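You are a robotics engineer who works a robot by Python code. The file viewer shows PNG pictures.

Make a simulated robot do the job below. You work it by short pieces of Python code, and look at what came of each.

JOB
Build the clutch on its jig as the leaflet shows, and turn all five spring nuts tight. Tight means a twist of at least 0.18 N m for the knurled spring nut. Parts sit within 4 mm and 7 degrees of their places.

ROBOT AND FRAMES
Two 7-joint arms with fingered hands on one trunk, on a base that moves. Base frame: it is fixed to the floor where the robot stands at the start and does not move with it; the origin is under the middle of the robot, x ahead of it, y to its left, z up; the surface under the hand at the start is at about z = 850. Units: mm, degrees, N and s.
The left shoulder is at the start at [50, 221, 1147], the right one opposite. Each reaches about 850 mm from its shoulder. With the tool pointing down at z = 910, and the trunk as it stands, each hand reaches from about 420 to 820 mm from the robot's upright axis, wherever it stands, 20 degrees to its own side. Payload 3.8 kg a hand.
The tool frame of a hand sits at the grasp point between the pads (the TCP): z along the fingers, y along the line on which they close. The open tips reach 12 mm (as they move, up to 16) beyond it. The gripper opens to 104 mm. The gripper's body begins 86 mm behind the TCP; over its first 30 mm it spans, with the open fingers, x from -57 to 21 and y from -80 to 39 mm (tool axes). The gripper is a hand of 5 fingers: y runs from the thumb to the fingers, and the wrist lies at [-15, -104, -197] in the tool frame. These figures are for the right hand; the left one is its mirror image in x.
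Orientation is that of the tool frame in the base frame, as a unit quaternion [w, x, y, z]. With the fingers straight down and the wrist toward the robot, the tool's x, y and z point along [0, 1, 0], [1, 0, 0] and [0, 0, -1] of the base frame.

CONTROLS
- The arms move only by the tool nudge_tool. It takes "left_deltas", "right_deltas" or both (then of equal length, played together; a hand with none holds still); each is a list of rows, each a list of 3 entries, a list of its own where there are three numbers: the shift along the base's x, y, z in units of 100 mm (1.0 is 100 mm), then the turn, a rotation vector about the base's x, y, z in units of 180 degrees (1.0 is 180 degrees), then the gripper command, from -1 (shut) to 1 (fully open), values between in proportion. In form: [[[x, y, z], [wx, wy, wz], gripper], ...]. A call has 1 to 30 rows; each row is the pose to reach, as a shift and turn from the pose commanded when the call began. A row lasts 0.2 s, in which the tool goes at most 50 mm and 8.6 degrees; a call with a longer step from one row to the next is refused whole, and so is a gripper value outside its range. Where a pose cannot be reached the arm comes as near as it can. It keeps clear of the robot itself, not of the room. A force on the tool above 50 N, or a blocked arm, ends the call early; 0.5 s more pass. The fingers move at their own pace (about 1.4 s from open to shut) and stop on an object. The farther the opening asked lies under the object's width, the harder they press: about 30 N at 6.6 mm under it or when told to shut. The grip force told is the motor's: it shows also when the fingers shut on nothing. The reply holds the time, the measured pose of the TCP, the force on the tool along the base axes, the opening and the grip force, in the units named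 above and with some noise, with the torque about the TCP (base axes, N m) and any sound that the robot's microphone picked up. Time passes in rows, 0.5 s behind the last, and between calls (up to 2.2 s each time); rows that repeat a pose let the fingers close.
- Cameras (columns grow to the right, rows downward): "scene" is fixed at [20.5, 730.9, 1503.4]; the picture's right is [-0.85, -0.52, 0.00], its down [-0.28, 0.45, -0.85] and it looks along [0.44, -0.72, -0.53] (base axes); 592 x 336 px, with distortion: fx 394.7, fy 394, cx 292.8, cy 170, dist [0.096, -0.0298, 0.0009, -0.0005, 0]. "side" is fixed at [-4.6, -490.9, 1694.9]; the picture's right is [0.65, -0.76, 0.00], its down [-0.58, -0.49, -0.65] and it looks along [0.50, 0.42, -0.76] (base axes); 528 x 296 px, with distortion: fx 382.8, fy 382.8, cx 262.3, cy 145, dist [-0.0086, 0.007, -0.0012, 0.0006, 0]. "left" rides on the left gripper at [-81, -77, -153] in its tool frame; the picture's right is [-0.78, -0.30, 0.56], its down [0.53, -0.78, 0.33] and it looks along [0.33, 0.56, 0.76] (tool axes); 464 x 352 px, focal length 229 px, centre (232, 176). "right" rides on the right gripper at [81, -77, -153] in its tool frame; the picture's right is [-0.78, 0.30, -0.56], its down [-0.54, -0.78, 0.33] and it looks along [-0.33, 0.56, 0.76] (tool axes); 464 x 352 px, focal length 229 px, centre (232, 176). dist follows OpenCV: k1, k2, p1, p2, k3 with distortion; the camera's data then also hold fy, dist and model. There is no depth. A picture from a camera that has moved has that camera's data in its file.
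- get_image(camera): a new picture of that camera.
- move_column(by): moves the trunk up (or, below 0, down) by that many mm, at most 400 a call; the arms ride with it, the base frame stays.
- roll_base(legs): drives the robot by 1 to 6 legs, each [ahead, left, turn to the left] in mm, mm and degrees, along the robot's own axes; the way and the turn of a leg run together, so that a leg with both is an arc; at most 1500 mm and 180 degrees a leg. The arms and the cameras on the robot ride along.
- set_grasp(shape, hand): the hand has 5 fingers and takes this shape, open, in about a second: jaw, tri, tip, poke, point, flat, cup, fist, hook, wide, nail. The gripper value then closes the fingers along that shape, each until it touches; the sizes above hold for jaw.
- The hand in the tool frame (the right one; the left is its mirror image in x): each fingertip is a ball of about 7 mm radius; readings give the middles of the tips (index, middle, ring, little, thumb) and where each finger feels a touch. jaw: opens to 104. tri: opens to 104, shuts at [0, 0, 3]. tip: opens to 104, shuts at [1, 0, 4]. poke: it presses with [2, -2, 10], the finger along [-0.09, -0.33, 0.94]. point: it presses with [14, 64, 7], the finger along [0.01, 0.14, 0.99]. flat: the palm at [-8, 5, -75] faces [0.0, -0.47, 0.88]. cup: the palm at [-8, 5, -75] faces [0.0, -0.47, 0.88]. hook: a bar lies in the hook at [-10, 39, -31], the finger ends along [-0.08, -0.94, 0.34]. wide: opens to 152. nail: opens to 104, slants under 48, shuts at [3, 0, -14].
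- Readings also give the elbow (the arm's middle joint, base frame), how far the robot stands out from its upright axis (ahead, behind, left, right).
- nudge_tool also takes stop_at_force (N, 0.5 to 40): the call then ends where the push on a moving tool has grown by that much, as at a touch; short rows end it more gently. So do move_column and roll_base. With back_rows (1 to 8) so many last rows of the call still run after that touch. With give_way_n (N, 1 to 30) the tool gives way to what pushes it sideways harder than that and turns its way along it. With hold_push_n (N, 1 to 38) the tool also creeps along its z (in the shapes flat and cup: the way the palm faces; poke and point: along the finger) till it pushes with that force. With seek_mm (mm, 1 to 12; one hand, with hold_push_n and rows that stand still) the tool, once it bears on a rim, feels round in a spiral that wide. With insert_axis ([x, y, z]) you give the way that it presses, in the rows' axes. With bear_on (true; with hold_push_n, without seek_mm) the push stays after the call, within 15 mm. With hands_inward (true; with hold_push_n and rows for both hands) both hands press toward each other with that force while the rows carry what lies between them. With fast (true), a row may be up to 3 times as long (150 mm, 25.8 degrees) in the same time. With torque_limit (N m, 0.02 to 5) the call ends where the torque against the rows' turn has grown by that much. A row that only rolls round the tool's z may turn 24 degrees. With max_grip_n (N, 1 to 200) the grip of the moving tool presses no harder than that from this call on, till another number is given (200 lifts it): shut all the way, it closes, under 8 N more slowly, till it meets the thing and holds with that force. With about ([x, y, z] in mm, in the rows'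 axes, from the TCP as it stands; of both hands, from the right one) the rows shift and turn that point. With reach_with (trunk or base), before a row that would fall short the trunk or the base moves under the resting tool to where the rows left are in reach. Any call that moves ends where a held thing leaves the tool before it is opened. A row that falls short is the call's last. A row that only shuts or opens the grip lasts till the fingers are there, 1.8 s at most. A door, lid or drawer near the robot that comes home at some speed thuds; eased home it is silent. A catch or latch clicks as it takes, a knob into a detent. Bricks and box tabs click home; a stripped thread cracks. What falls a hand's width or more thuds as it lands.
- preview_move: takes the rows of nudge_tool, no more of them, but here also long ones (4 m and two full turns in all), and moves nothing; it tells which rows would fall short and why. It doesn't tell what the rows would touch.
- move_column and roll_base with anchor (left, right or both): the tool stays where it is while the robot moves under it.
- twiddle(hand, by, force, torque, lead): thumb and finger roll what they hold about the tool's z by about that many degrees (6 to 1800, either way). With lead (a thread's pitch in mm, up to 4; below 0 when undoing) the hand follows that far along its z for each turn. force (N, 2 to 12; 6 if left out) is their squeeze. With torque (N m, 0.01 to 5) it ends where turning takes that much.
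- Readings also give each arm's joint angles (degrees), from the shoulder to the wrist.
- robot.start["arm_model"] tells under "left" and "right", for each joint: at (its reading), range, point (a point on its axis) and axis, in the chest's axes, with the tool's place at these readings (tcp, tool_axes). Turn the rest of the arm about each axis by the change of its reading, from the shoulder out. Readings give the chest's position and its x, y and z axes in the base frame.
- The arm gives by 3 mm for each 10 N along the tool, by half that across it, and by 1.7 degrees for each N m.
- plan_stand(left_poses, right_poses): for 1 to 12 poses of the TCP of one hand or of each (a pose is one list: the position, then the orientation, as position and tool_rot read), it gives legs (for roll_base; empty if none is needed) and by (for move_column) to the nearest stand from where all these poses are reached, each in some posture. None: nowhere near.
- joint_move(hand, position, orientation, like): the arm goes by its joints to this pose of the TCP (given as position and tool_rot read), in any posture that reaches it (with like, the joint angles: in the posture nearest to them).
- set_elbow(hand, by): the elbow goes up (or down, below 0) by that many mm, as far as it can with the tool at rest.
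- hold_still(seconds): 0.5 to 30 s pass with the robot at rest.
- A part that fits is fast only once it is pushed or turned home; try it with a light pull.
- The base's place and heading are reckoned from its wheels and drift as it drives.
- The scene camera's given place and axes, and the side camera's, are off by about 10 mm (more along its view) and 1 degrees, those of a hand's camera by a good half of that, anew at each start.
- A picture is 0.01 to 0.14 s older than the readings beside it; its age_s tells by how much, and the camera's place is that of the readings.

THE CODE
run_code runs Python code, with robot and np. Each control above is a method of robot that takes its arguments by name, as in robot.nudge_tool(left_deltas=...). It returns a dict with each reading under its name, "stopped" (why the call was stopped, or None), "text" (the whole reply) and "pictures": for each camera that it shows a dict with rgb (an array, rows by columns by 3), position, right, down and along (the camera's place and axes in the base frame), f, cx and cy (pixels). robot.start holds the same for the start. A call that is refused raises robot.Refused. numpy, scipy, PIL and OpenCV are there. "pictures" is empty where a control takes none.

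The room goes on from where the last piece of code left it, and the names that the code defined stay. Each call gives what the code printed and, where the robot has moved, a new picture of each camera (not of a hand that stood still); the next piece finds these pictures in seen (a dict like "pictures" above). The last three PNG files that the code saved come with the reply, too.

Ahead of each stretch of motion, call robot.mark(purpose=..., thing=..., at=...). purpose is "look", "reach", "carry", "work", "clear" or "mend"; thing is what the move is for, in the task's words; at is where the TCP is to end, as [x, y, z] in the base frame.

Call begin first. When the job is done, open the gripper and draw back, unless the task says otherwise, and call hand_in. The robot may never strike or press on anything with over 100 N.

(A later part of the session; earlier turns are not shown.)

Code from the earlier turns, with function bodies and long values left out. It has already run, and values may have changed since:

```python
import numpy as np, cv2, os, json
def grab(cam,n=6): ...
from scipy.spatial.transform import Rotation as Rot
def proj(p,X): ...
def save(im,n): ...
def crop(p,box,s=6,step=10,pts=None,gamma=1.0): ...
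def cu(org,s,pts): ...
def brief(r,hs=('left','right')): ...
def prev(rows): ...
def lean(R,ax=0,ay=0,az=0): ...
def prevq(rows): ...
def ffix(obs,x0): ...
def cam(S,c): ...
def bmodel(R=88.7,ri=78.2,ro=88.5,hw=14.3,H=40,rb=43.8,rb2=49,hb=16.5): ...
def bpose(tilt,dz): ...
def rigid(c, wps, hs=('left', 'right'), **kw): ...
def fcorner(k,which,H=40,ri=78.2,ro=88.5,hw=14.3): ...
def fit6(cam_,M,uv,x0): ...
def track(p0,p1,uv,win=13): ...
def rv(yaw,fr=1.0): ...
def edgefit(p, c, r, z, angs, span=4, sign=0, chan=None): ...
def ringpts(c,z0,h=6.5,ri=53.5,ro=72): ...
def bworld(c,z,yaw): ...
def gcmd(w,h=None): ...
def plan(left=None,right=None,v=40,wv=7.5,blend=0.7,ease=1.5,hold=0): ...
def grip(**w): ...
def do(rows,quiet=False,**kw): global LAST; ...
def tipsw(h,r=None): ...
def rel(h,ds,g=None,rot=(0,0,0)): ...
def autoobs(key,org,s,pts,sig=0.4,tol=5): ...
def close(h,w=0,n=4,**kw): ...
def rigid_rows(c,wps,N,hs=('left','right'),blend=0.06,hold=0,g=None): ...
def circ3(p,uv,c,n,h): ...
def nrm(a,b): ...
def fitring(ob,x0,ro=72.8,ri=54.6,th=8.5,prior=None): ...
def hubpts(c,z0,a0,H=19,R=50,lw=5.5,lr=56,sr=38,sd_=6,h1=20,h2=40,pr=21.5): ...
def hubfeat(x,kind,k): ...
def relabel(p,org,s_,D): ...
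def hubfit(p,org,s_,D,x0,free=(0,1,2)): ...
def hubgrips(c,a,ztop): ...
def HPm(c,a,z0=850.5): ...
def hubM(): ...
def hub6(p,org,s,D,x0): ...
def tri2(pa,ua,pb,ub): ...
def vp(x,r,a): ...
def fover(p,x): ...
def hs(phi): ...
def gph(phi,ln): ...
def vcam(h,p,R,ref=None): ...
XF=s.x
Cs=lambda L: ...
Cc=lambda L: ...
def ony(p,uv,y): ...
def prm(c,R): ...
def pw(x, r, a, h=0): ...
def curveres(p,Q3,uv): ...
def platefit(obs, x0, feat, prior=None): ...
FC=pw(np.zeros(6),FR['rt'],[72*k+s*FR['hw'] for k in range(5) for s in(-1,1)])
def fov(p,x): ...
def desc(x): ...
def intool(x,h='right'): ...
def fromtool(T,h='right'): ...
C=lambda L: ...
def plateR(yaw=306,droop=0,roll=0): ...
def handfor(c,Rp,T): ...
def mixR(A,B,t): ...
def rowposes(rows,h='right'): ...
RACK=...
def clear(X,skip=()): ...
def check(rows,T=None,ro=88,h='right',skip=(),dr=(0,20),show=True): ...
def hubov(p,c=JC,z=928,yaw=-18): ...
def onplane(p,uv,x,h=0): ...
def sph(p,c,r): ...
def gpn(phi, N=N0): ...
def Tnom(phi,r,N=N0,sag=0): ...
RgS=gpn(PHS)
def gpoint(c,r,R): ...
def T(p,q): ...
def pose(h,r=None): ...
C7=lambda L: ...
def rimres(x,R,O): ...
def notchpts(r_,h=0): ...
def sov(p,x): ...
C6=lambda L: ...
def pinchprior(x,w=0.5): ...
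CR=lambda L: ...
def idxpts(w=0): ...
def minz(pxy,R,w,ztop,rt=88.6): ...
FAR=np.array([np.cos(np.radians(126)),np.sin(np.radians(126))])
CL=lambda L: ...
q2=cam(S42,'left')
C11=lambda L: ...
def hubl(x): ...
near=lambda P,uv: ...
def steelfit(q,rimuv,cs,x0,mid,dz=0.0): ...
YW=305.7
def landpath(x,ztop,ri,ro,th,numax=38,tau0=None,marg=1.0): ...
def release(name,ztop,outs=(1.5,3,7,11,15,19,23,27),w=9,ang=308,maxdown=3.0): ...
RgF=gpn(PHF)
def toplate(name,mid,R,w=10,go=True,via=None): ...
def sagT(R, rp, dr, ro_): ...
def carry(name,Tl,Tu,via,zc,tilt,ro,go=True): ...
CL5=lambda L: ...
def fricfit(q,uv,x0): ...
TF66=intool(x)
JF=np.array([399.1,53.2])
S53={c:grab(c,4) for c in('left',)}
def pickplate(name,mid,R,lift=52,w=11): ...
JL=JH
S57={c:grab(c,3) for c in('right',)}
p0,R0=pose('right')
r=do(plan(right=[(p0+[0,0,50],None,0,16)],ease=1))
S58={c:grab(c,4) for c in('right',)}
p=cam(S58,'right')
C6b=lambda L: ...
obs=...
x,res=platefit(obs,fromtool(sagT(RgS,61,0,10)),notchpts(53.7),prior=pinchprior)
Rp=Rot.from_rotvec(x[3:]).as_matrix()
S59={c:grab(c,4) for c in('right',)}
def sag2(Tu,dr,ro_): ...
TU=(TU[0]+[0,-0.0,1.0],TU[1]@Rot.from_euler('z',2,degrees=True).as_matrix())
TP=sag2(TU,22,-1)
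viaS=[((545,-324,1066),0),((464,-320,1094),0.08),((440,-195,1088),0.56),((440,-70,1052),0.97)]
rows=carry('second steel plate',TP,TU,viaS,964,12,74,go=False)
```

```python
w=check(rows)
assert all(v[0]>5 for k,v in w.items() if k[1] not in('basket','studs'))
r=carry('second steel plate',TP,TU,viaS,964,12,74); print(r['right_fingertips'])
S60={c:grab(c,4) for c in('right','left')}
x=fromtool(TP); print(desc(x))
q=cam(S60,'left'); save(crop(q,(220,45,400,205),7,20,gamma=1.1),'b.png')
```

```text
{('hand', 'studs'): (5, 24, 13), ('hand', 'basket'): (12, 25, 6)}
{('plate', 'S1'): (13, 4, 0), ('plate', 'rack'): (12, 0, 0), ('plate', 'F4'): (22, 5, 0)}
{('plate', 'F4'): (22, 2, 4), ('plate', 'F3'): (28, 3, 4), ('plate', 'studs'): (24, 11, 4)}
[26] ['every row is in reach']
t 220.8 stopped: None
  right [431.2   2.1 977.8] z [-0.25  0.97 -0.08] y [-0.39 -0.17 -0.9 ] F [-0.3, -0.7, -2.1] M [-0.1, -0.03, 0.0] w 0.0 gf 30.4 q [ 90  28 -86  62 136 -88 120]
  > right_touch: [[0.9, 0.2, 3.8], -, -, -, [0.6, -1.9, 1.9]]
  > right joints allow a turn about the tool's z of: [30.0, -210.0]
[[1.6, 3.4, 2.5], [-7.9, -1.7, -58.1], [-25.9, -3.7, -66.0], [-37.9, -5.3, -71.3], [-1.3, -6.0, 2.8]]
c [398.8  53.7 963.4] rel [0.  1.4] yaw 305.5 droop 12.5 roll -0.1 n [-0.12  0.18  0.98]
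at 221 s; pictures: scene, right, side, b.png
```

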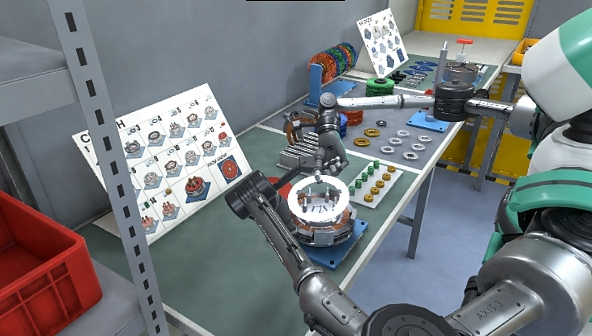

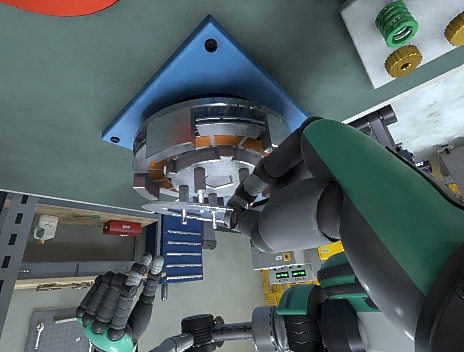

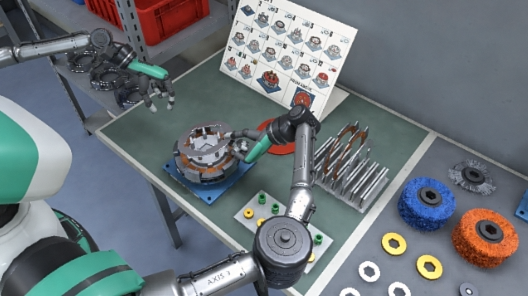

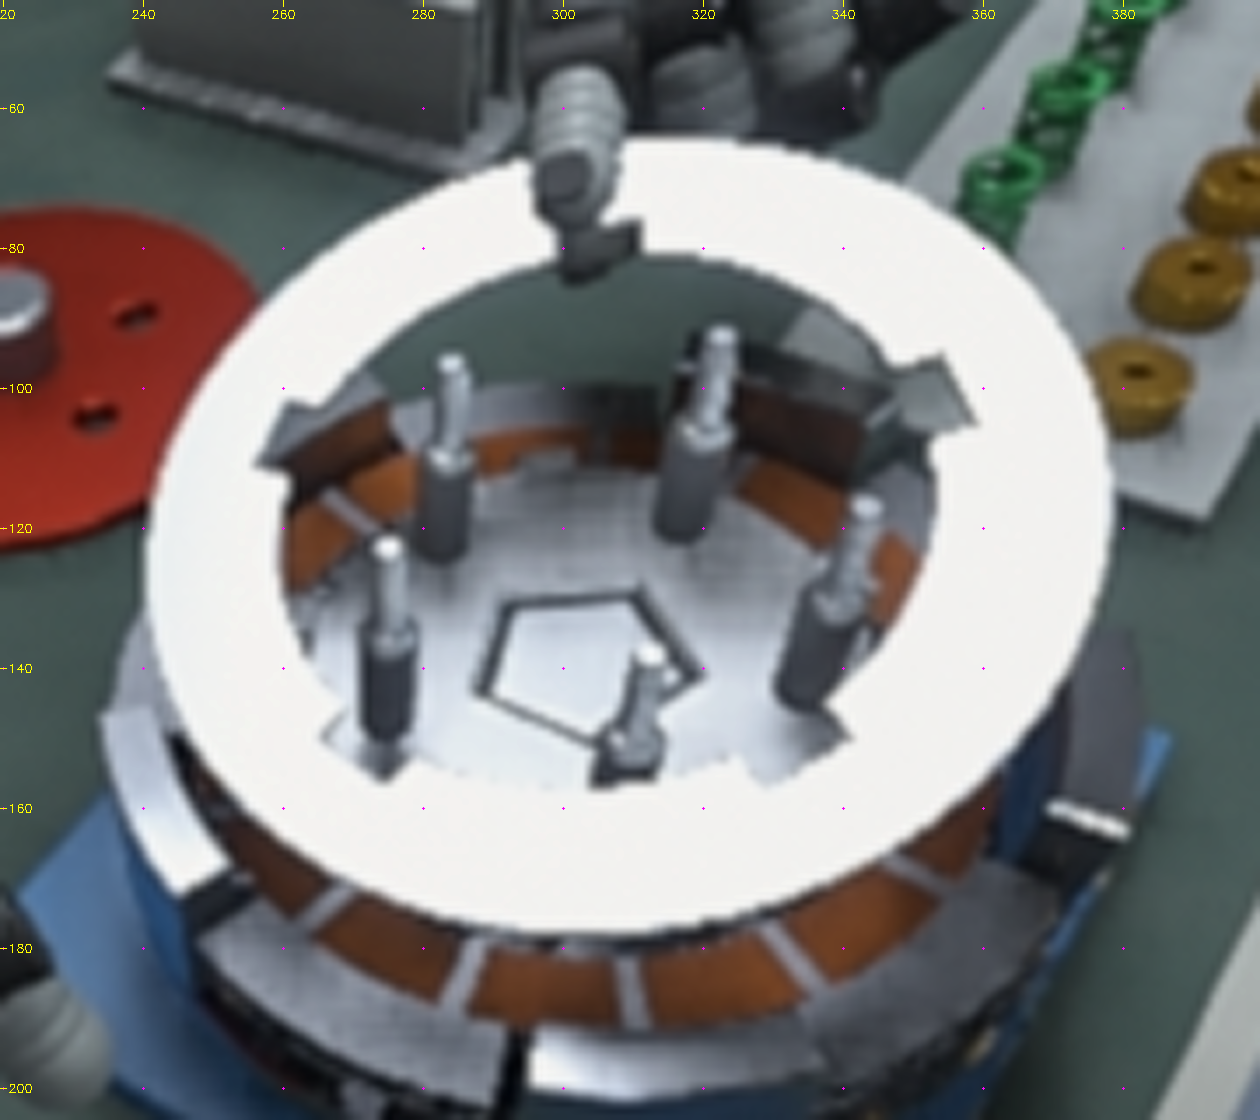

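```python
q=cam(S60,'left'); CLa=lambda L:cu((220,45),7,L); mid=tipsw('right')[[0,4]].mean(0)
x=steelfit(q,CLa([(146,560),(185,400),(330,240),(520,158),(700,139),(900,187),(1060,325),(1115,500),(1050,710),(860,868),(600,935),(380,898),(220,780)]),CLa([(287,400),(253,466),(320,737),(385,785),(768,787),(853,738),(978,424),(943,351),(642,218)]),fromtool(TP),mid,-0.3)
print('tips in plate',np.round((tipsw('right')[[0,4]]-x[:3])@Rot.from_rotvec(x[3:]).as_matrix(),1)); TP=intool(x); print(np.round(TP[0],1),np.round(TP[1],2))
print(np.round(proj(q,[[399,52,970]])-proj(q2,[[399,52,970]]),2))
p2,R2=handfor([*(JL+1.0*FAR),947],plateR(YW,12),TP); print(np.round(p2,1),np.round(R2,2))
```

```text
c [401.6  56.2 965.9] rel [2.8 3.9] yaw 298.1 droop 12.7 roll -5.8 n [-0.01  0.24  0.97] ro,scale [73.6  1. ] res 10.5
tips in plate [[59.8  1.7 -5.2]
 [61.2  2.2  4.6]]
[-10.9  12.9  60.5] [[ 0.15  0.92 -0.37]
 [-0.23 -0.33 -0.91]
 [-0.96  0.22  0.16]]
[[ 0.19 -0.06]]
[435.7   4.7 958.2] [[ 0.88 -0.29 -0.39]
 [ 0.35 -0.17  0.92]
 [-0.33 -0.94 -0.04]]
at 221 s; pictures: none, as the robot has not moved
```

```python
rimS=CLa([(146,560),(185,400),(330,240),(520,158),(700,139),(900,187),(1060,325),(1115,500),(1050,710),(860,868),(600,935),(380,898),(220,780)]); csS=CLa([(287,400),(253,466),(320,737),(385,785),(768,787),(853,738),(978,424),(943,351),(642,218)])
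x=steelfit(q,rimS,csS,x,mid,-0.3); x=steelfit(q,rimS,csS,x,mid,-0.3)
TP=intool(x); p2,R2=handfor([*(JL+1.0*FAR),946],plateR(YW,12),TP); print(np.round(p2,1),np.round(R2,2))
rows=plan(right=[(p2,R2,None,8)],wv=3.5,ease=2); check(rows); prevq(rows)
```

```text
c [402.1  56.6 965.9] rel [3.3 4.3] yaw 296.8 droop 12.7 roll -6.5 n [0.01 0.25 0.97] ro,scale [73.64  1.  ] res 0.6
c [402.1  56.6 965.9] rel [3.3 4.3] yaw 296.8 droop 12.7 roll -6.5 n [0.01 0.25 0.97] ro,scale [73.64  1.  ] res 0.6
[436.4   5.1 957.2] [[ 0.87 -0.27 -0.41]
 [ 0.38 -0.17  0.91]
 [-0.32 -0.95 -0.04]]
{('hand', 'basket'): (-8, 5, 6), ('hand', 'studs'): (5, 0, 13)}
[6] ['every row is in reach']
at 221 s; pictures: scene, side
```

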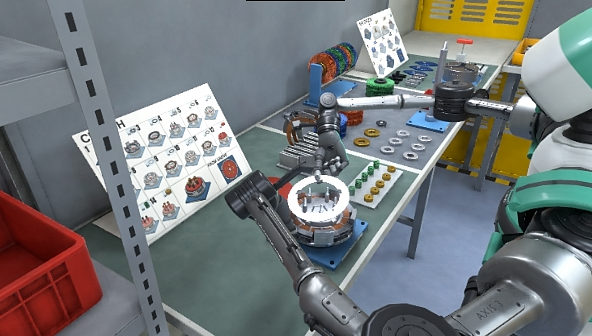

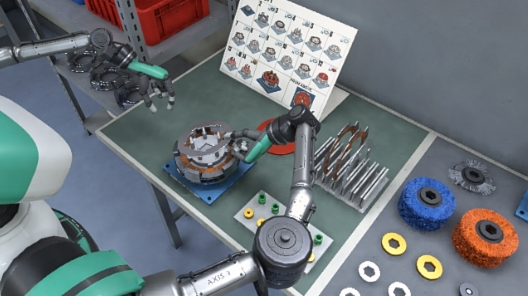

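```python
robot.mark(purpose='carry',thing='second steel plate',at=p2.tolist())
r=do(rows); print(r['right_fingertips'])
S61={c:grab(c,4) for c in('left',)}
x=fromtool(TP); print(desc(x))
q=cam(S61,'left'); save(crop(q,(220,65,400,225),7,20,gamma=1.3),'b.png')
```

```text
t 222.5 stopped: None
  right [436.8   4.4 956.2] z [-0.41  0.91 -0.04] y [-0.28 -0.17 -0.95] F [0.1, 0.6, -1.4] M [-0.09, -0.06, 0.02] w 0.0 gf 29.8 q [ 88  19 -85  47 134 -95 103]
  > right_touch: [[1.0, 0.5, 3.9], -, -, -, [1.4, -2.1, 3.1]]
  > right joints allow a turn about the tool's z of: [10.0, -180.0]
[[1.6, 3.4, 2.5], [-7.9, -1.7, -58.1], [-25.9, -3.7, -66.0], [-37.9, -5.3, -71.3], [-0.7, -5.3, 3.2]]
c [399.3  53.7 945.1] rel [0.5 1.4] yaw 305.8 droop 11.9 roll 0.0 n [-0.12  0.17  0.98]
at 222 s; pictures: scene, right, side, b.png
```

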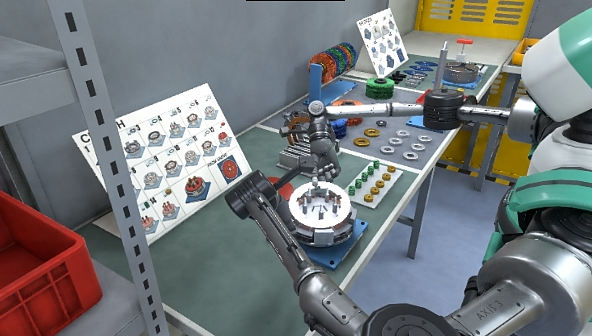

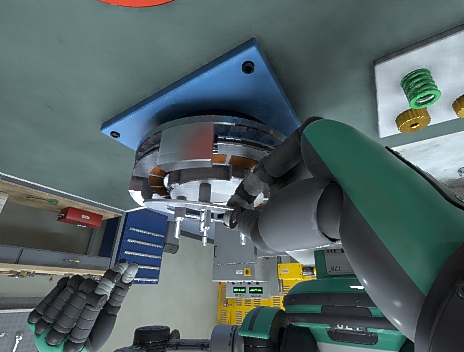

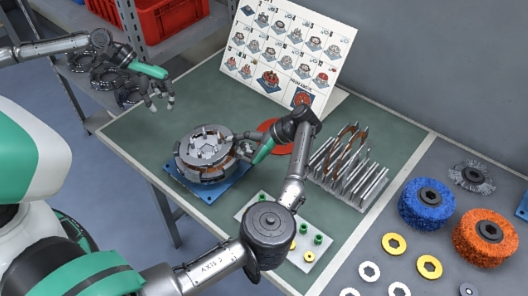

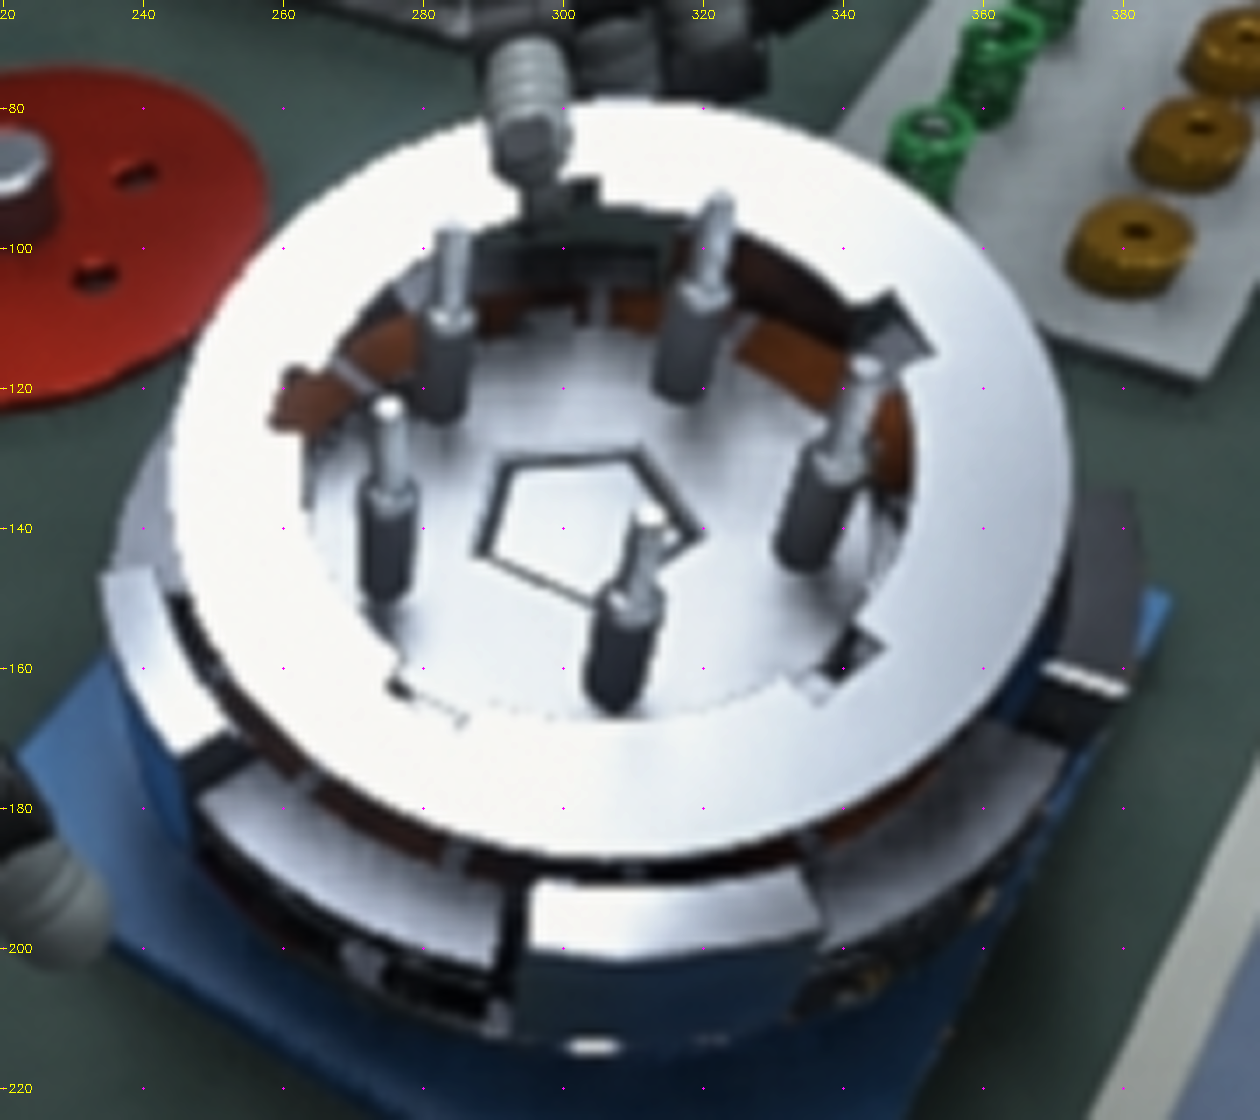

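```python
mid=tipsw('right')[[0,4]].mean(0)
x=steelfit(q,CL([(169,480),(205,320),(370,160),(620,98),(880,165),(1030,320),(1074,480),(1025,660),(860,808),(610,859),(370,808),(220,660)]),CL([(286,364),(266,432),(385,688),(464,727),(820,704),(887,648),(937,354),(893,288),(600,175)]),fromtool(TP),mid,-0.3)
xf,res=platefit([(cam(S53,'left'),'c',cu((220,65),5,[(143,577),(353,690),(762,537),(590,677),(631,233)]))],prm([399.5,53,914],plateR(306)),FC,prior=lambda x:np.r_[200*Rot.from_rotvec(x[3:]).as_matrix()[:2,2]]); print('friction 2',desc(xf),res)
W=landpath(x,915.5,50.6,73.5,2.2,numax=30)
```

```text
c [399.5  52.4 944.3] rel [0.7 0.1] yaw 306.5 droop 12.5 roll -1.9 n [-0.1   0.19  0.98] ro,scale [74.54  1.01] res 1.2
friction 2 c [401.3  49.7 911.9] rel [ 2.5 -2.6] yaw 306.9 droop -0.0 roll 0.0 n [-0. -0.  1.] [ 0.1  0.1  0.5  0.3 -0.2 -0.5 -0.9  0.3  0.4 -0.3 -0.  -0.2]
[435.5   6.1 953.2] 12.5 [-0.41  0.91 -0.04]
[435.5   6.1 955. ] 12.5 [-0.41  0.91 -0.04]
[434.6   7.4 952.7] 16.0 [-0.4   0.91 -0.09]
[434.9   7.  950.4] 14.9 [-0.4   0.9  -0.15]
[435.3   6.5 947.8] 13.7 [-0.39  0.89 -0.21]
[435.6   6.1 945.4] 12.5 [-0.38  0.88 -0.27]
[435.8   5.7 943.2] 11.5 [-0.37  0.87 -0.33]
at 222 s; pictures: none, as the robot has not moved
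```

```python
x[:3]+=[-0.3,0.8,0.9]
W=landpath(x,915,50.6,73.5,2.2,numax=35,marg=-0.5)
rows=plan(right=[(W[0][0]+[0,0,0.8],W[0][1],None,2)]+[(p_,R_,None,5) for p_,R_,t_ in W[2:]],wv=4,blend=0.3,ease=1)
robot.mark(purpose='carry',thing='second steel plate',at=W[-1][0].tolist())
r=do(rows,stop_at_force=4.5); print(r['right_fingertips'])
S62={c:grab(c,4) for c in('right','left')}
q=cam(S62,'left'); save(crop(q,(220,65,400,225),6,20,gamma=1.2),'b.png')
```

```text
[435.7   5.5 953.2] 12.5 [-0.41  0.91 -0.04]
[435.7   5.5 953. ] 12.5 [-0.41  0.91 -0.04]
[435.1   6.4 950. ] 14.9 [-0.4   0.91 -0.11]
[435.6   5.8 946.6] 13.3 [-0.4   0.9  -0.19]
[435.9   5.3 943.5] 11.9 [-0.38  0.88 -0.26]
[436.2   4.9 940.7] 10.5 [-0.37  0.87 -0.34]
[436.4   4.5 938.1] 9.3 [-0.35  0.84 -0.41]
t 224.5 stopped: None
  right [436.5   5.7 940. ] z [-0.36  0.84 -0.4 ] y [-0.04 -0.45 -0.89] F [0.3, 0.2, -0.6] M [0.08, -0.01, 0.02] w 0.0 gf 30.4 q [ 96  24 -93  65 120 -85 114]
  > right_touch: [[1.5, 2.8, 3.0], -, -, -, [2.4, -0.8, 2.5]]
  > right joints allow a turn about the tool's z of: [30.0, -180.0]
[[1.9, 4.8, 2.9], [-7.9, -1.7, -58.1], [-25.9, -3.7, -66.0], [-37.9, -5.3, -71.3], [0.1, -4.7, 1.6]]
at 224 s; pictures: scene, right, side, b.png
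```

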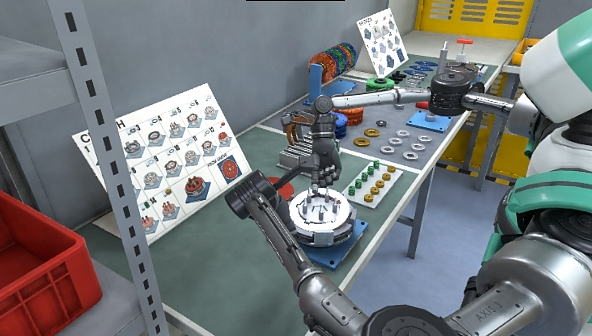

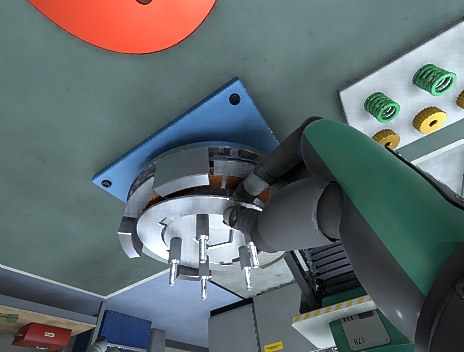

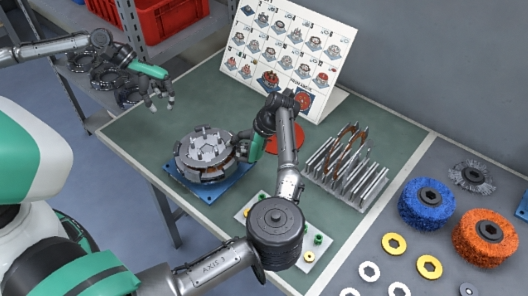

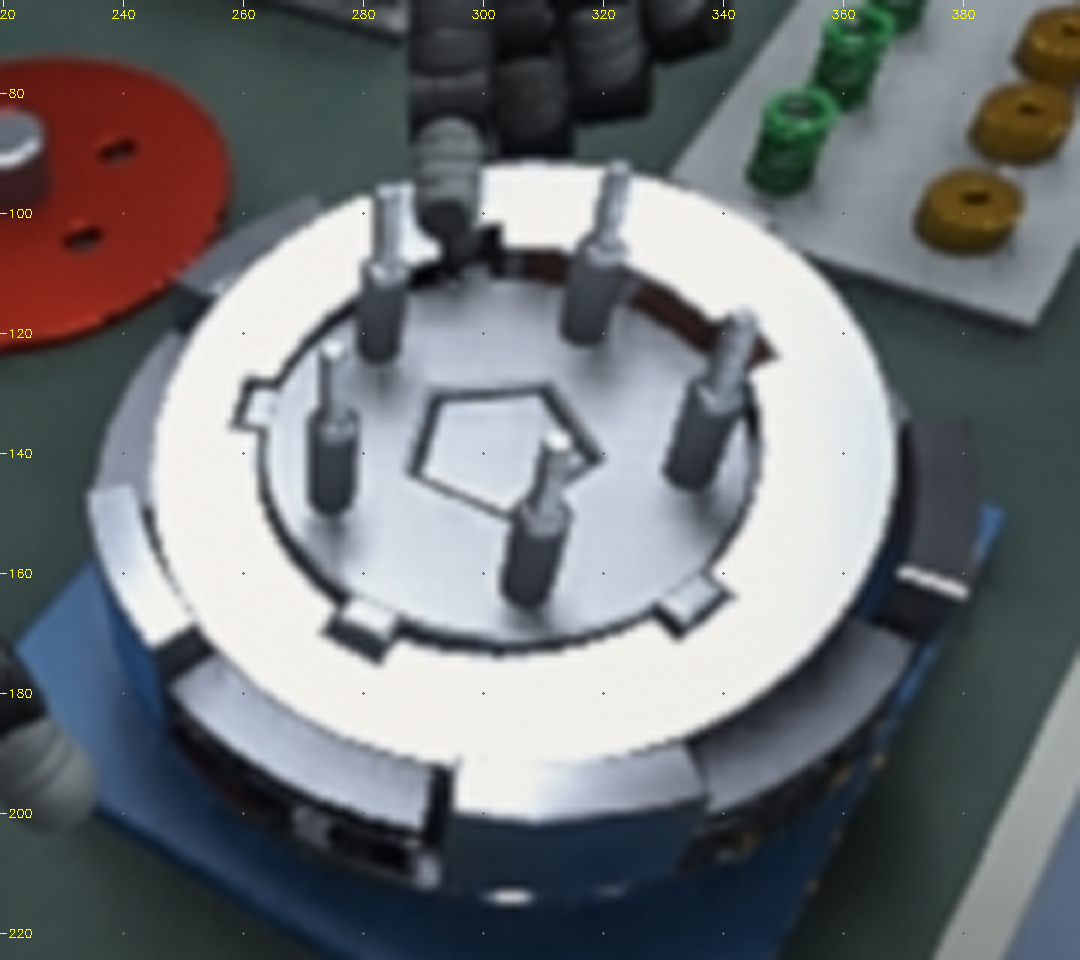

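```python
r=release('second steel plate',915.5)
S63={c:grab(c,4) for c in('left',)}
q=cam(S63,'left'); save(crop(q,(220,65,400,225),5,20,gamma=1.2),'b.png')
rows_ok=max(abs(np.array(r['right_force'])))<3
```

```text
[[0.9, -1.2, 1.9], [1.8, -2.4, 1.7], [4.3, -5.5, 1.1], [6.8, -8.7, 0.6], [9.2, -11.8, -0.1], [11.7, -15.0, -1.3], [14.2, -18.1, -3.3], [16.6, -21.3, -5.3]]
t 227.1 stopped: None
  right [452.4 -15.  934.6] z [-0.36  0.84 -0.4 ] y [-0.04 -0.45 -0.89] F [-1.1, -1.4, 1.5] M [-0.02, 0.0, 0.0] w 6.8 gf 0.0 q [ 95  23 -92  59 120 -87 109]
  > right_touch: [[3.4, 17.4, 6.9], -, -, -, -]
  > right joints allow a turn about the tool's z of: [30.0, -170.0]
at 227 s; pictures: scene, right, side, b.png
```

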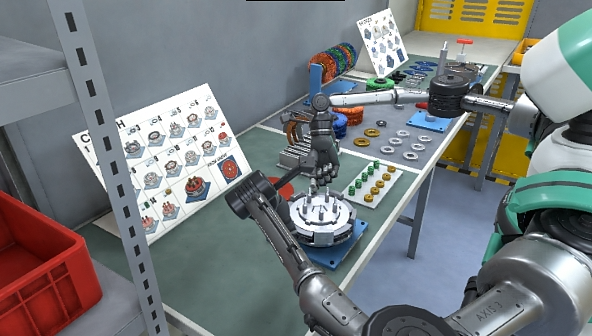

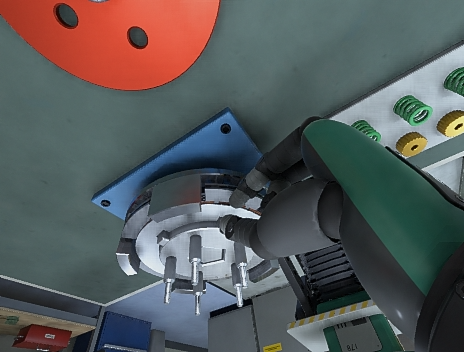

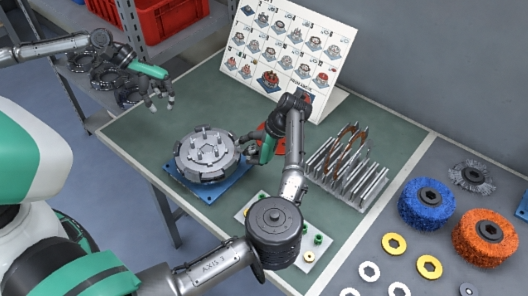

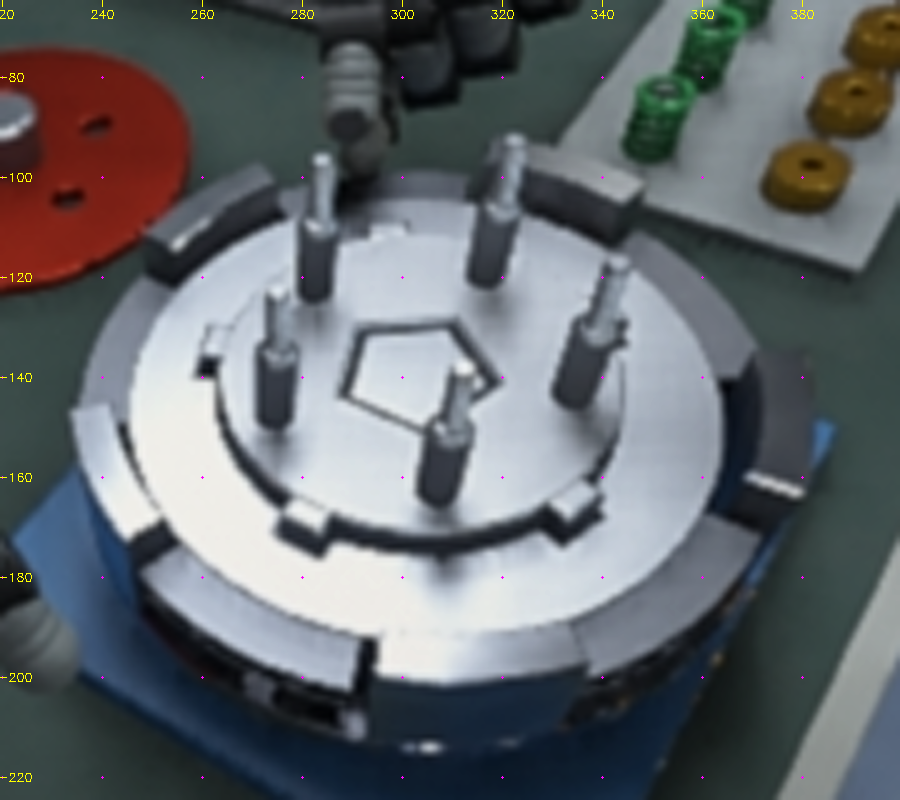

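```python
r=toplate('third friction plate',[609,-261.3,1018.0],RgF,w=8,via=[((485,-115,1058),0.55),((550,-225,1078),0.92)])
S64={c:grab(c,4) for c in('right',)}
p=cam(S64,'right'); XF2=XF.copy(); XF2[1]=-259.7; save(crop(p,(110,170,310,310),6,20,gamma=0.8,pts=fover(p,XF2)),'a.png')
```

```text
{('hand', 'basket'): (-6, 0, 13), ('hand', 'F3'): (19, 15, 14), ('hand', 'F4'): (13, 15, 14)}
[16] ['every row is in reach']
t 230.7 stopped: None
  right [ 596.8 -262.1 1049.6] z [ 0.4  -0.18 -0.9 ] y [-0.26 -0.96  0.07] F [-0.5, 0.6, -0.1] M [0.01, 0.01, -0.01] w 6.3 gf 0.1 q [ 117   12 -120   47   75  -98  140]
  > right joints allow a turn about the tool's z of: [10.0, -120.0]
at 231 s; pictures: scene, right, side, a.png
```

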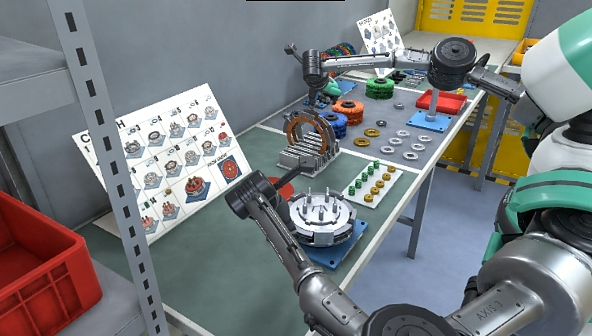

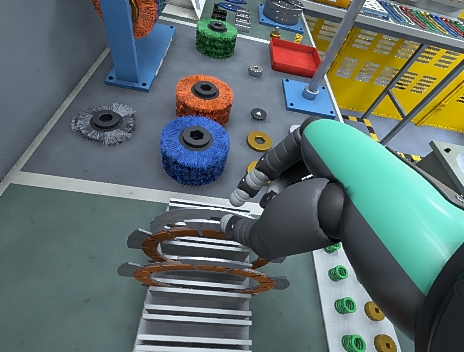

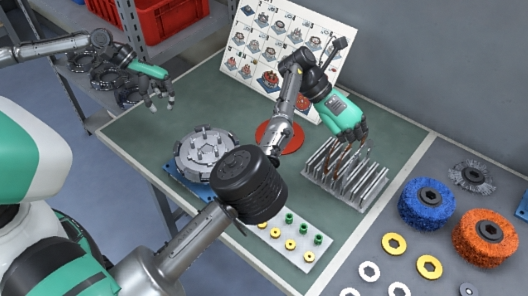

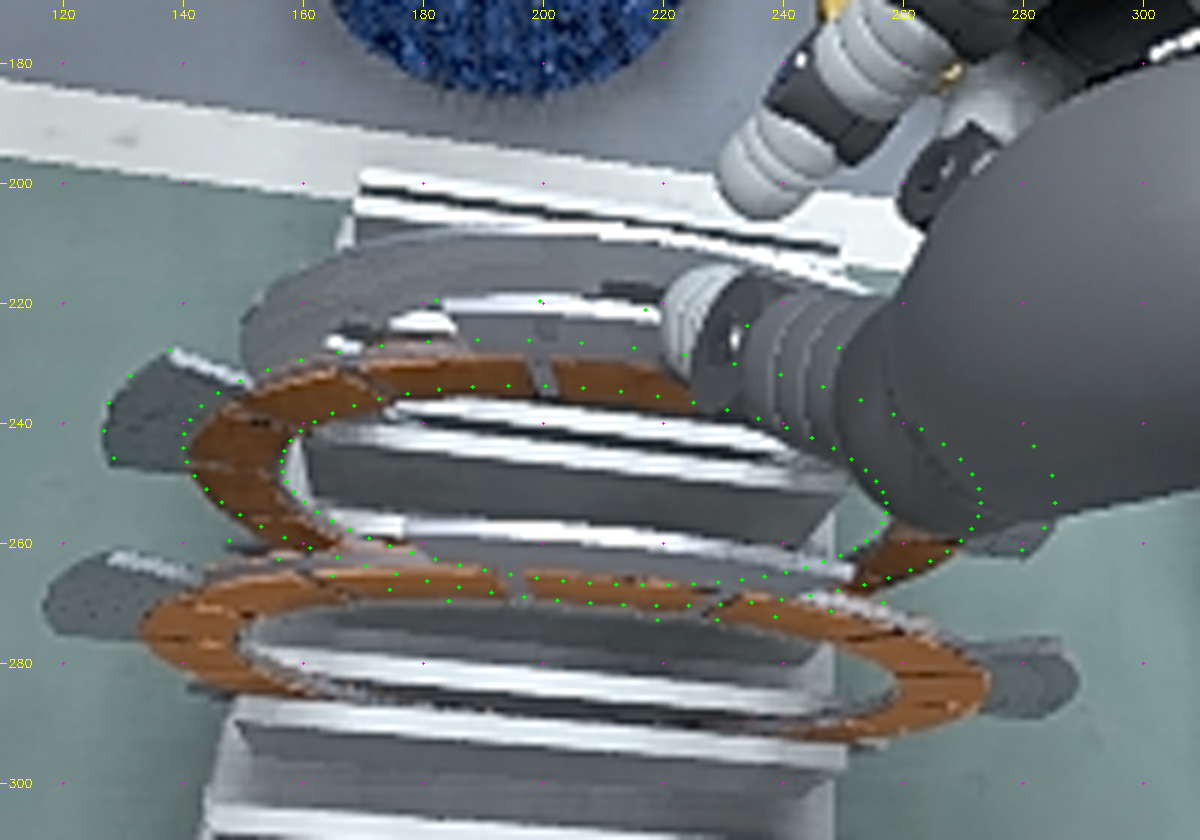

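```python
ok=pickplate('third friction plate',[608.8,-260.2,1017.6],RgF,52,w=8); print(ok)
if ok: del RACK['F4']
S65={c:grab(c,4) for c in('right',)}
TU=sagT(RgF,75,0,0); TP=TF66; p=cam(S65,'right'); save(crop(p,(130,170,330,300),6,20,gamma=0.8,pts=fov(p,fromtool(TU))),'a.png')
JL=JF; viaF=[((545,-263,1090),0),((462,-255,1112),0.12),((445,-150,1088),0.65),((447,-60,1050),1.0)]
rows=carry('third friction plate',TP,TU,viaF,952,8,88,go=False); check(rows)
```

```text
t 232.4 stopped: None
  right [ 606.9 -258.2 1020.5] z [ 0.41 -0.17 -0.9 ] y [-0.25 -0.97  0.07] F [1.1, -0.6, -0.3] M [0.02, 0.03, 0.0] w 6.2 gf 0.1 q [ 113   10 -120   43   74  -95  140]
  > right_touch: [-, -, -, -, [-2.6, -28.3, -13.5]]
  > right joints allow a turn about the tool's z of: [10.0, -120.0]
err [-0.8 -1.2  0.8]
t 233.9 stopped: None
  right [ 607.  -258.1 1020.1] z [ 0.41 -0.17 -0.9 ] y [-0.25 -0.97  0.07] F [0.3, 0.3, 0.1] M [0.0, 0.01, -0.01] w 0.2 gf 30.0 q [ 113   10 -120   43   74  -95  140]
  > left_mean force: [-0.02, -0.1, 0.04]
  > right_mean force: [0.06, -0.39, 0.12]
  > right_touch: [[1.6, 2.2, 2.9], -, -, -, [0.0, -2.7, 3.2]]
  > right joints allow a turn about the tool's z of: [10.0, -120.0]
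[[1.5, 5.4, 3.9], [-8.0, -3.0, -55.5], [-24.9, -6.0, -63.0], [-35.2, -7.2, -69.2], [-1.4, -5.9, 1.1]]
t 235.4 stopped: None
  right [ 606.9 -259.5 1071.9] z [ 0.41 -0.17 -0.9 ] y [-0.25 -0.97  0.07] F [0.0, -0.4, -0.9] M [0.0, 0.02, 0.01] w 0.2 gf 29.5 q [ 116    9 -118   40   74  -98  135]
  > right_touch: [[0.5, 1.8, 2.8], -, -, -, [0.3, -2.0, 2.7]]
  > right joints allow a turn about the tool's z of: [10.0, -120.0]
[[1.9, 5.1, 3.6], [-7.8, -1.6, -58.1], [-24.6, -5.6, -65.3], [-37.0, -5.9, -70.3], [-1.4, -5.9, 1.1]]
True
{('plate', 'F3'): (0, 4, 0), ('plate', 'S1'): (25, 1, 0), ('plate', 'rack'): (10, 0, 0)}
{('plate', 'F3'): (3, 0, 4), ('plate', 'studs'): (18, 9, 4)}
[25] ['every row is in reach']
{('hand', 'basket'): (7, 24, 6), ('hand', 'studs'): (20, 24, 14)}
at 235 s; pictures: scene, right, side, a.png
```

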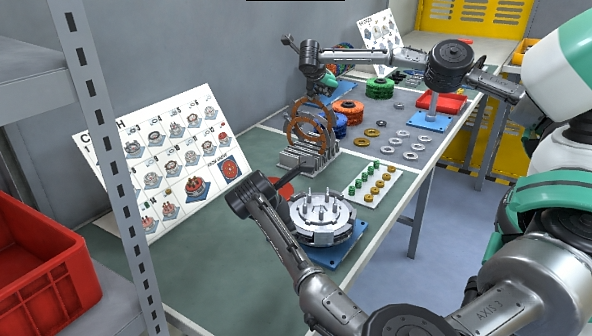

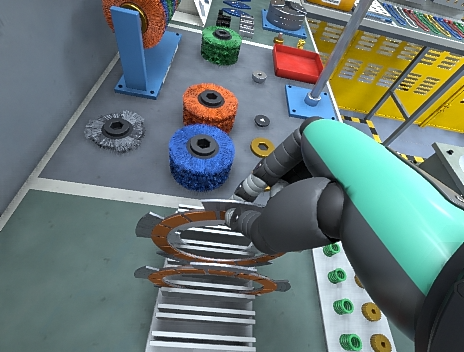

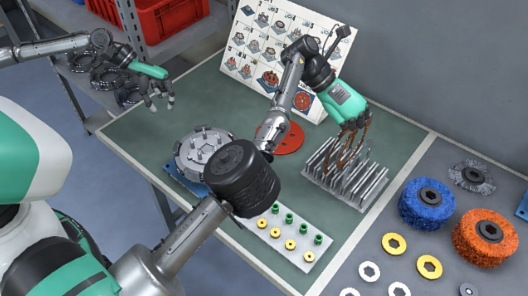

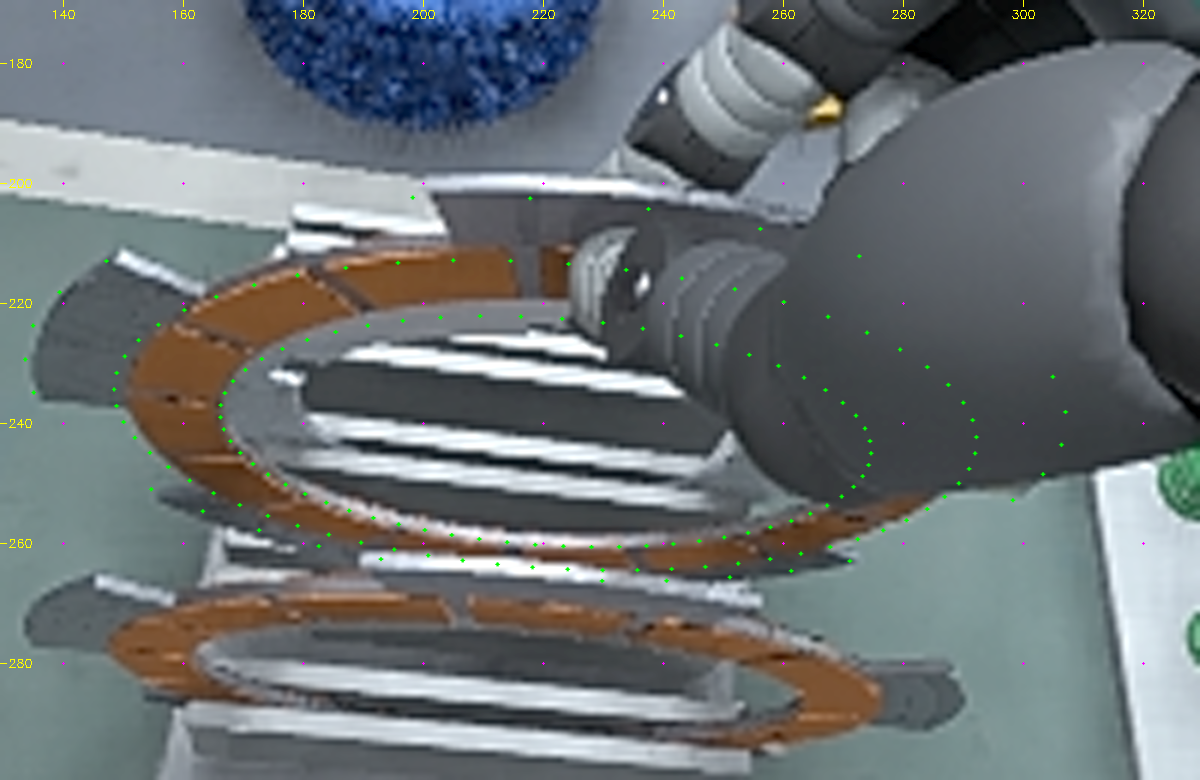

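```python
viaF=[((540,-264,1092),0),((440,-263,1114),0.03),((432,-165,1094),0.58),((445,-65,1052),1.0)]
rows=carry('third friction plate',TP,TU,viaF,952,8,88,go=False); w=check({'right_deltas':rows['right_deltas'][:10]},TU,ro=88,dr=(0,6))
assert w.get(('plate','F3'),(30,))[0]>=9
r=carry('third friction plate',TP,TU,viaF,952,8,88); print(r['right_fingertips'])
S66={c:grab(c,4) for c in('left',)}
x=fromtool(TP); print(desc(x))
q=cam(S66,'left'); save(crop(q,(220,55,400,215),7,20,gamma=0.9),'b.png')
```

```text
{('plate', 'F3'): (17, 5, 0), ('plate', 'S1'): (23, 2, 0), ('plate', 'rack'): (10, 0, 0)}
{('plate', 'F3'): (17, 1, 0), ('plate', 'S1'): (29, 0, 0), ('plate', 'studs'): (18, 10, 4)}
[27] ['every row is in reach']
{('plate', 'F3'): (17, 5, 0), ('plate', 'S1'): (23, 2, 6), ('plate', 'rack'): (10, 0, 0)}
{('plate', 'F3'): (17, 5, 0), ('plate', 'S1'): (23, 2, 0), ('plate', 'rack'): (10, 0, 0)}
{('plate', 'F3'): (17, 1, 0), ('plate', 'S1'): (29, 0, 0), ('plate', 'studs'): (18, 10, 4)}
[27] ['every row is in reach']
t 241.2 stopped: None
  right [439.1  -9.6 963.1] z [-0.24  0.95 -0.17] y [-0.24 -0.23 -0.94] F [-0.5, -0.2, -0.3] M [-0.04, -0.04, -0.01] w 0.2 gf 30.1 q [ 96  30 -94  66 136 -80 114]
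  > right_touch: [[0.4, 1.8, 4.3], -, -, -, [-0.1, -2.2, 1.5]]
  > right joints allow a turn about the tool's z of: [40.0, -200.0]
[[1.9, 5.1, 3.6], [-7.8, -1.6, -58.1], [-24.6, -3.7, -65.6], [-36.5, -6.3, -71.0], [-1.4, -5.9, 1.1]]
c [398.1  53.  953. ] rel [-0.7  0.7] yaw 305.8 droop 7.8 roll -0.1 n [-0.08  0.11  0.99]
at 241 s; pictures: scene, right, side, b.png
```

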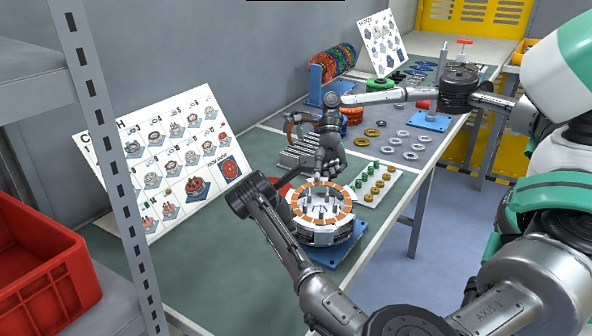

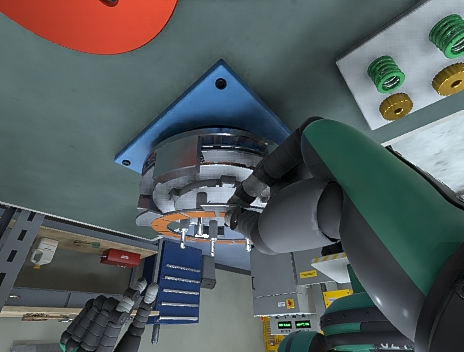

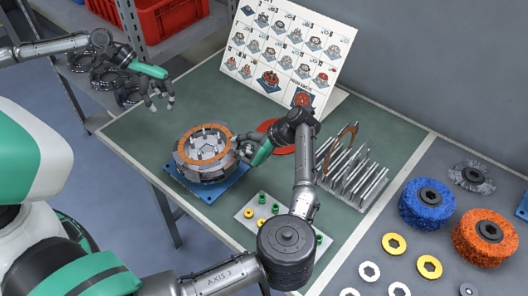

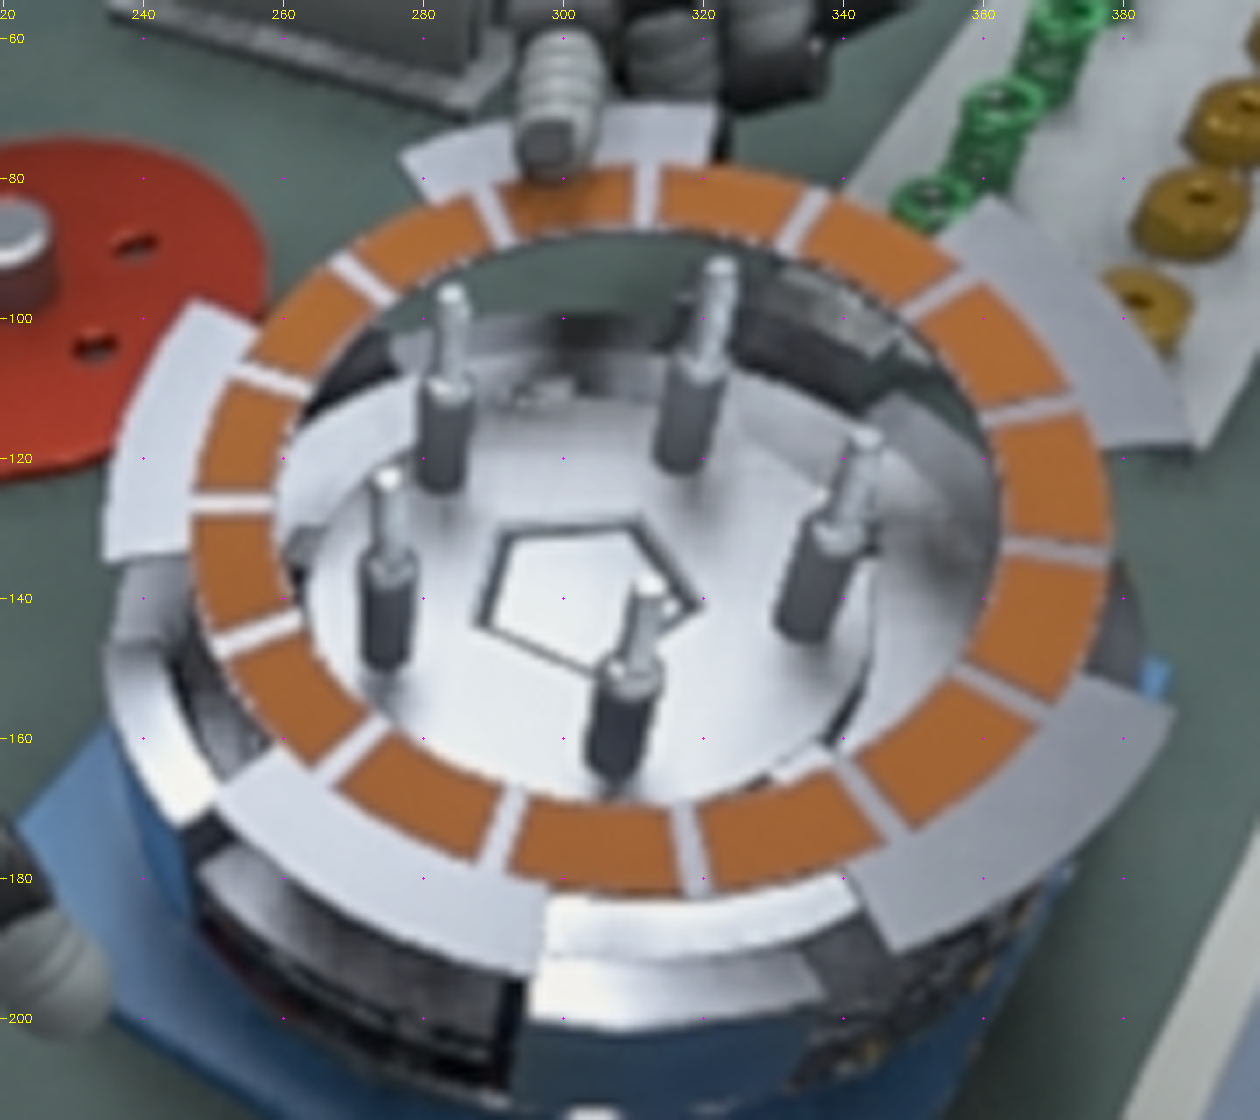

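```python
x=fricfit(q,CL5([(397,158),(720,104),(995,195),(1196,446),(1178,710),(897,952),(535,976),(212,797),(104,560),(192,298)]),fromtool(TP))
TF66b=intool(x); print(np.round(TF66b[0],1),np.round(TF66b[1],2))
W=landpath(x,916.2,57,73.5,6,numax=22,tau0=8.5)
```

```text
c [396.1  51.2 951.8] rel [-2.7 -1.1] yaw 307.0 droop 8.8 roll -1.1 n [-0.08  0.13  0.99] 1.1
tips in plate [[72.1 -0.8 -5.8]
 [74.4 -1.2  5.7]]
[-25.8   6.9  70.4] [[ 0.37  0.87 -0.33]
 [-0.1  -0.31 -0.94]
 [-0.92  0.38 -0.02]]
[440.4  -8.1 960.1] 8.5 [-0.22  0.96 -0.16]
[440.4  -8.1 945.2] 8.5 [-0.22  0.96 -0.16]
[440.2  -7.8 943.5] 9.5 [-0.22  0.95 -0.2 ]
[440.3  -7.9 942.3] 9.0 [-0.21  0.95 -0.24]
[440.4  -8.  941.2] 8.5 [-0.2   0.94 -0.29]
[440.4  -8.1 940.2] 8.1 [-0.2   0.92 -0.33]
[440.5  -8.2 939.3] 7.6 [-0.19  0.91 -0.37]
at 241 s; pictures: none, as the robot has not moved
```

```python
rows=plan(right=[(W[0][0]+[0,0,-3],W[0][1],None,4)]+[(p_+[0,0,-1],R_,None,7) for p_,R_,t_ in W[1:]],wv=4,blend=0.3,ease=1)
robot.mark(purpose='carry',thing='third friction plate',at=W[-1][0].tolist())
r=do(rows,stop_at_force=4.5); print(r['right_fingertips'])
S67={c:grab(c,4) for c in('left',)}
q=cam(S67,'left'); save(crop(q,(220,65,400,225),6,20,gamma=0.9),'b.png')
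```

```text
t 243.3 stopped: None
  right [440.2  -7.1 938.2] z [-0.19  0.91 -0.37] y [-0.1  -0.39 -0.92] F [-0.2, -1.0, -0.8] M [0.05, 0.01, 0.02] w 0.2 gf 29.9 q [ 101   31 -100   75  126  -73  120]
  > right_touch: [[0.3, 2.7, 2.4], -, -, -, [0.3, -1.1, 2.7]]
  > right joints allow a turn about the tool's z of: [50.0, -200.0]
[[1.1, 6.1, 3.5], [-7.8, -1.6, -58.1], [-24.6, -3.7, -65.6], [-36.5, -6.3, -71.0], [0.2, -5.1, 1.7]]
at 243 s; pictures: scene, right, side, b.png
```

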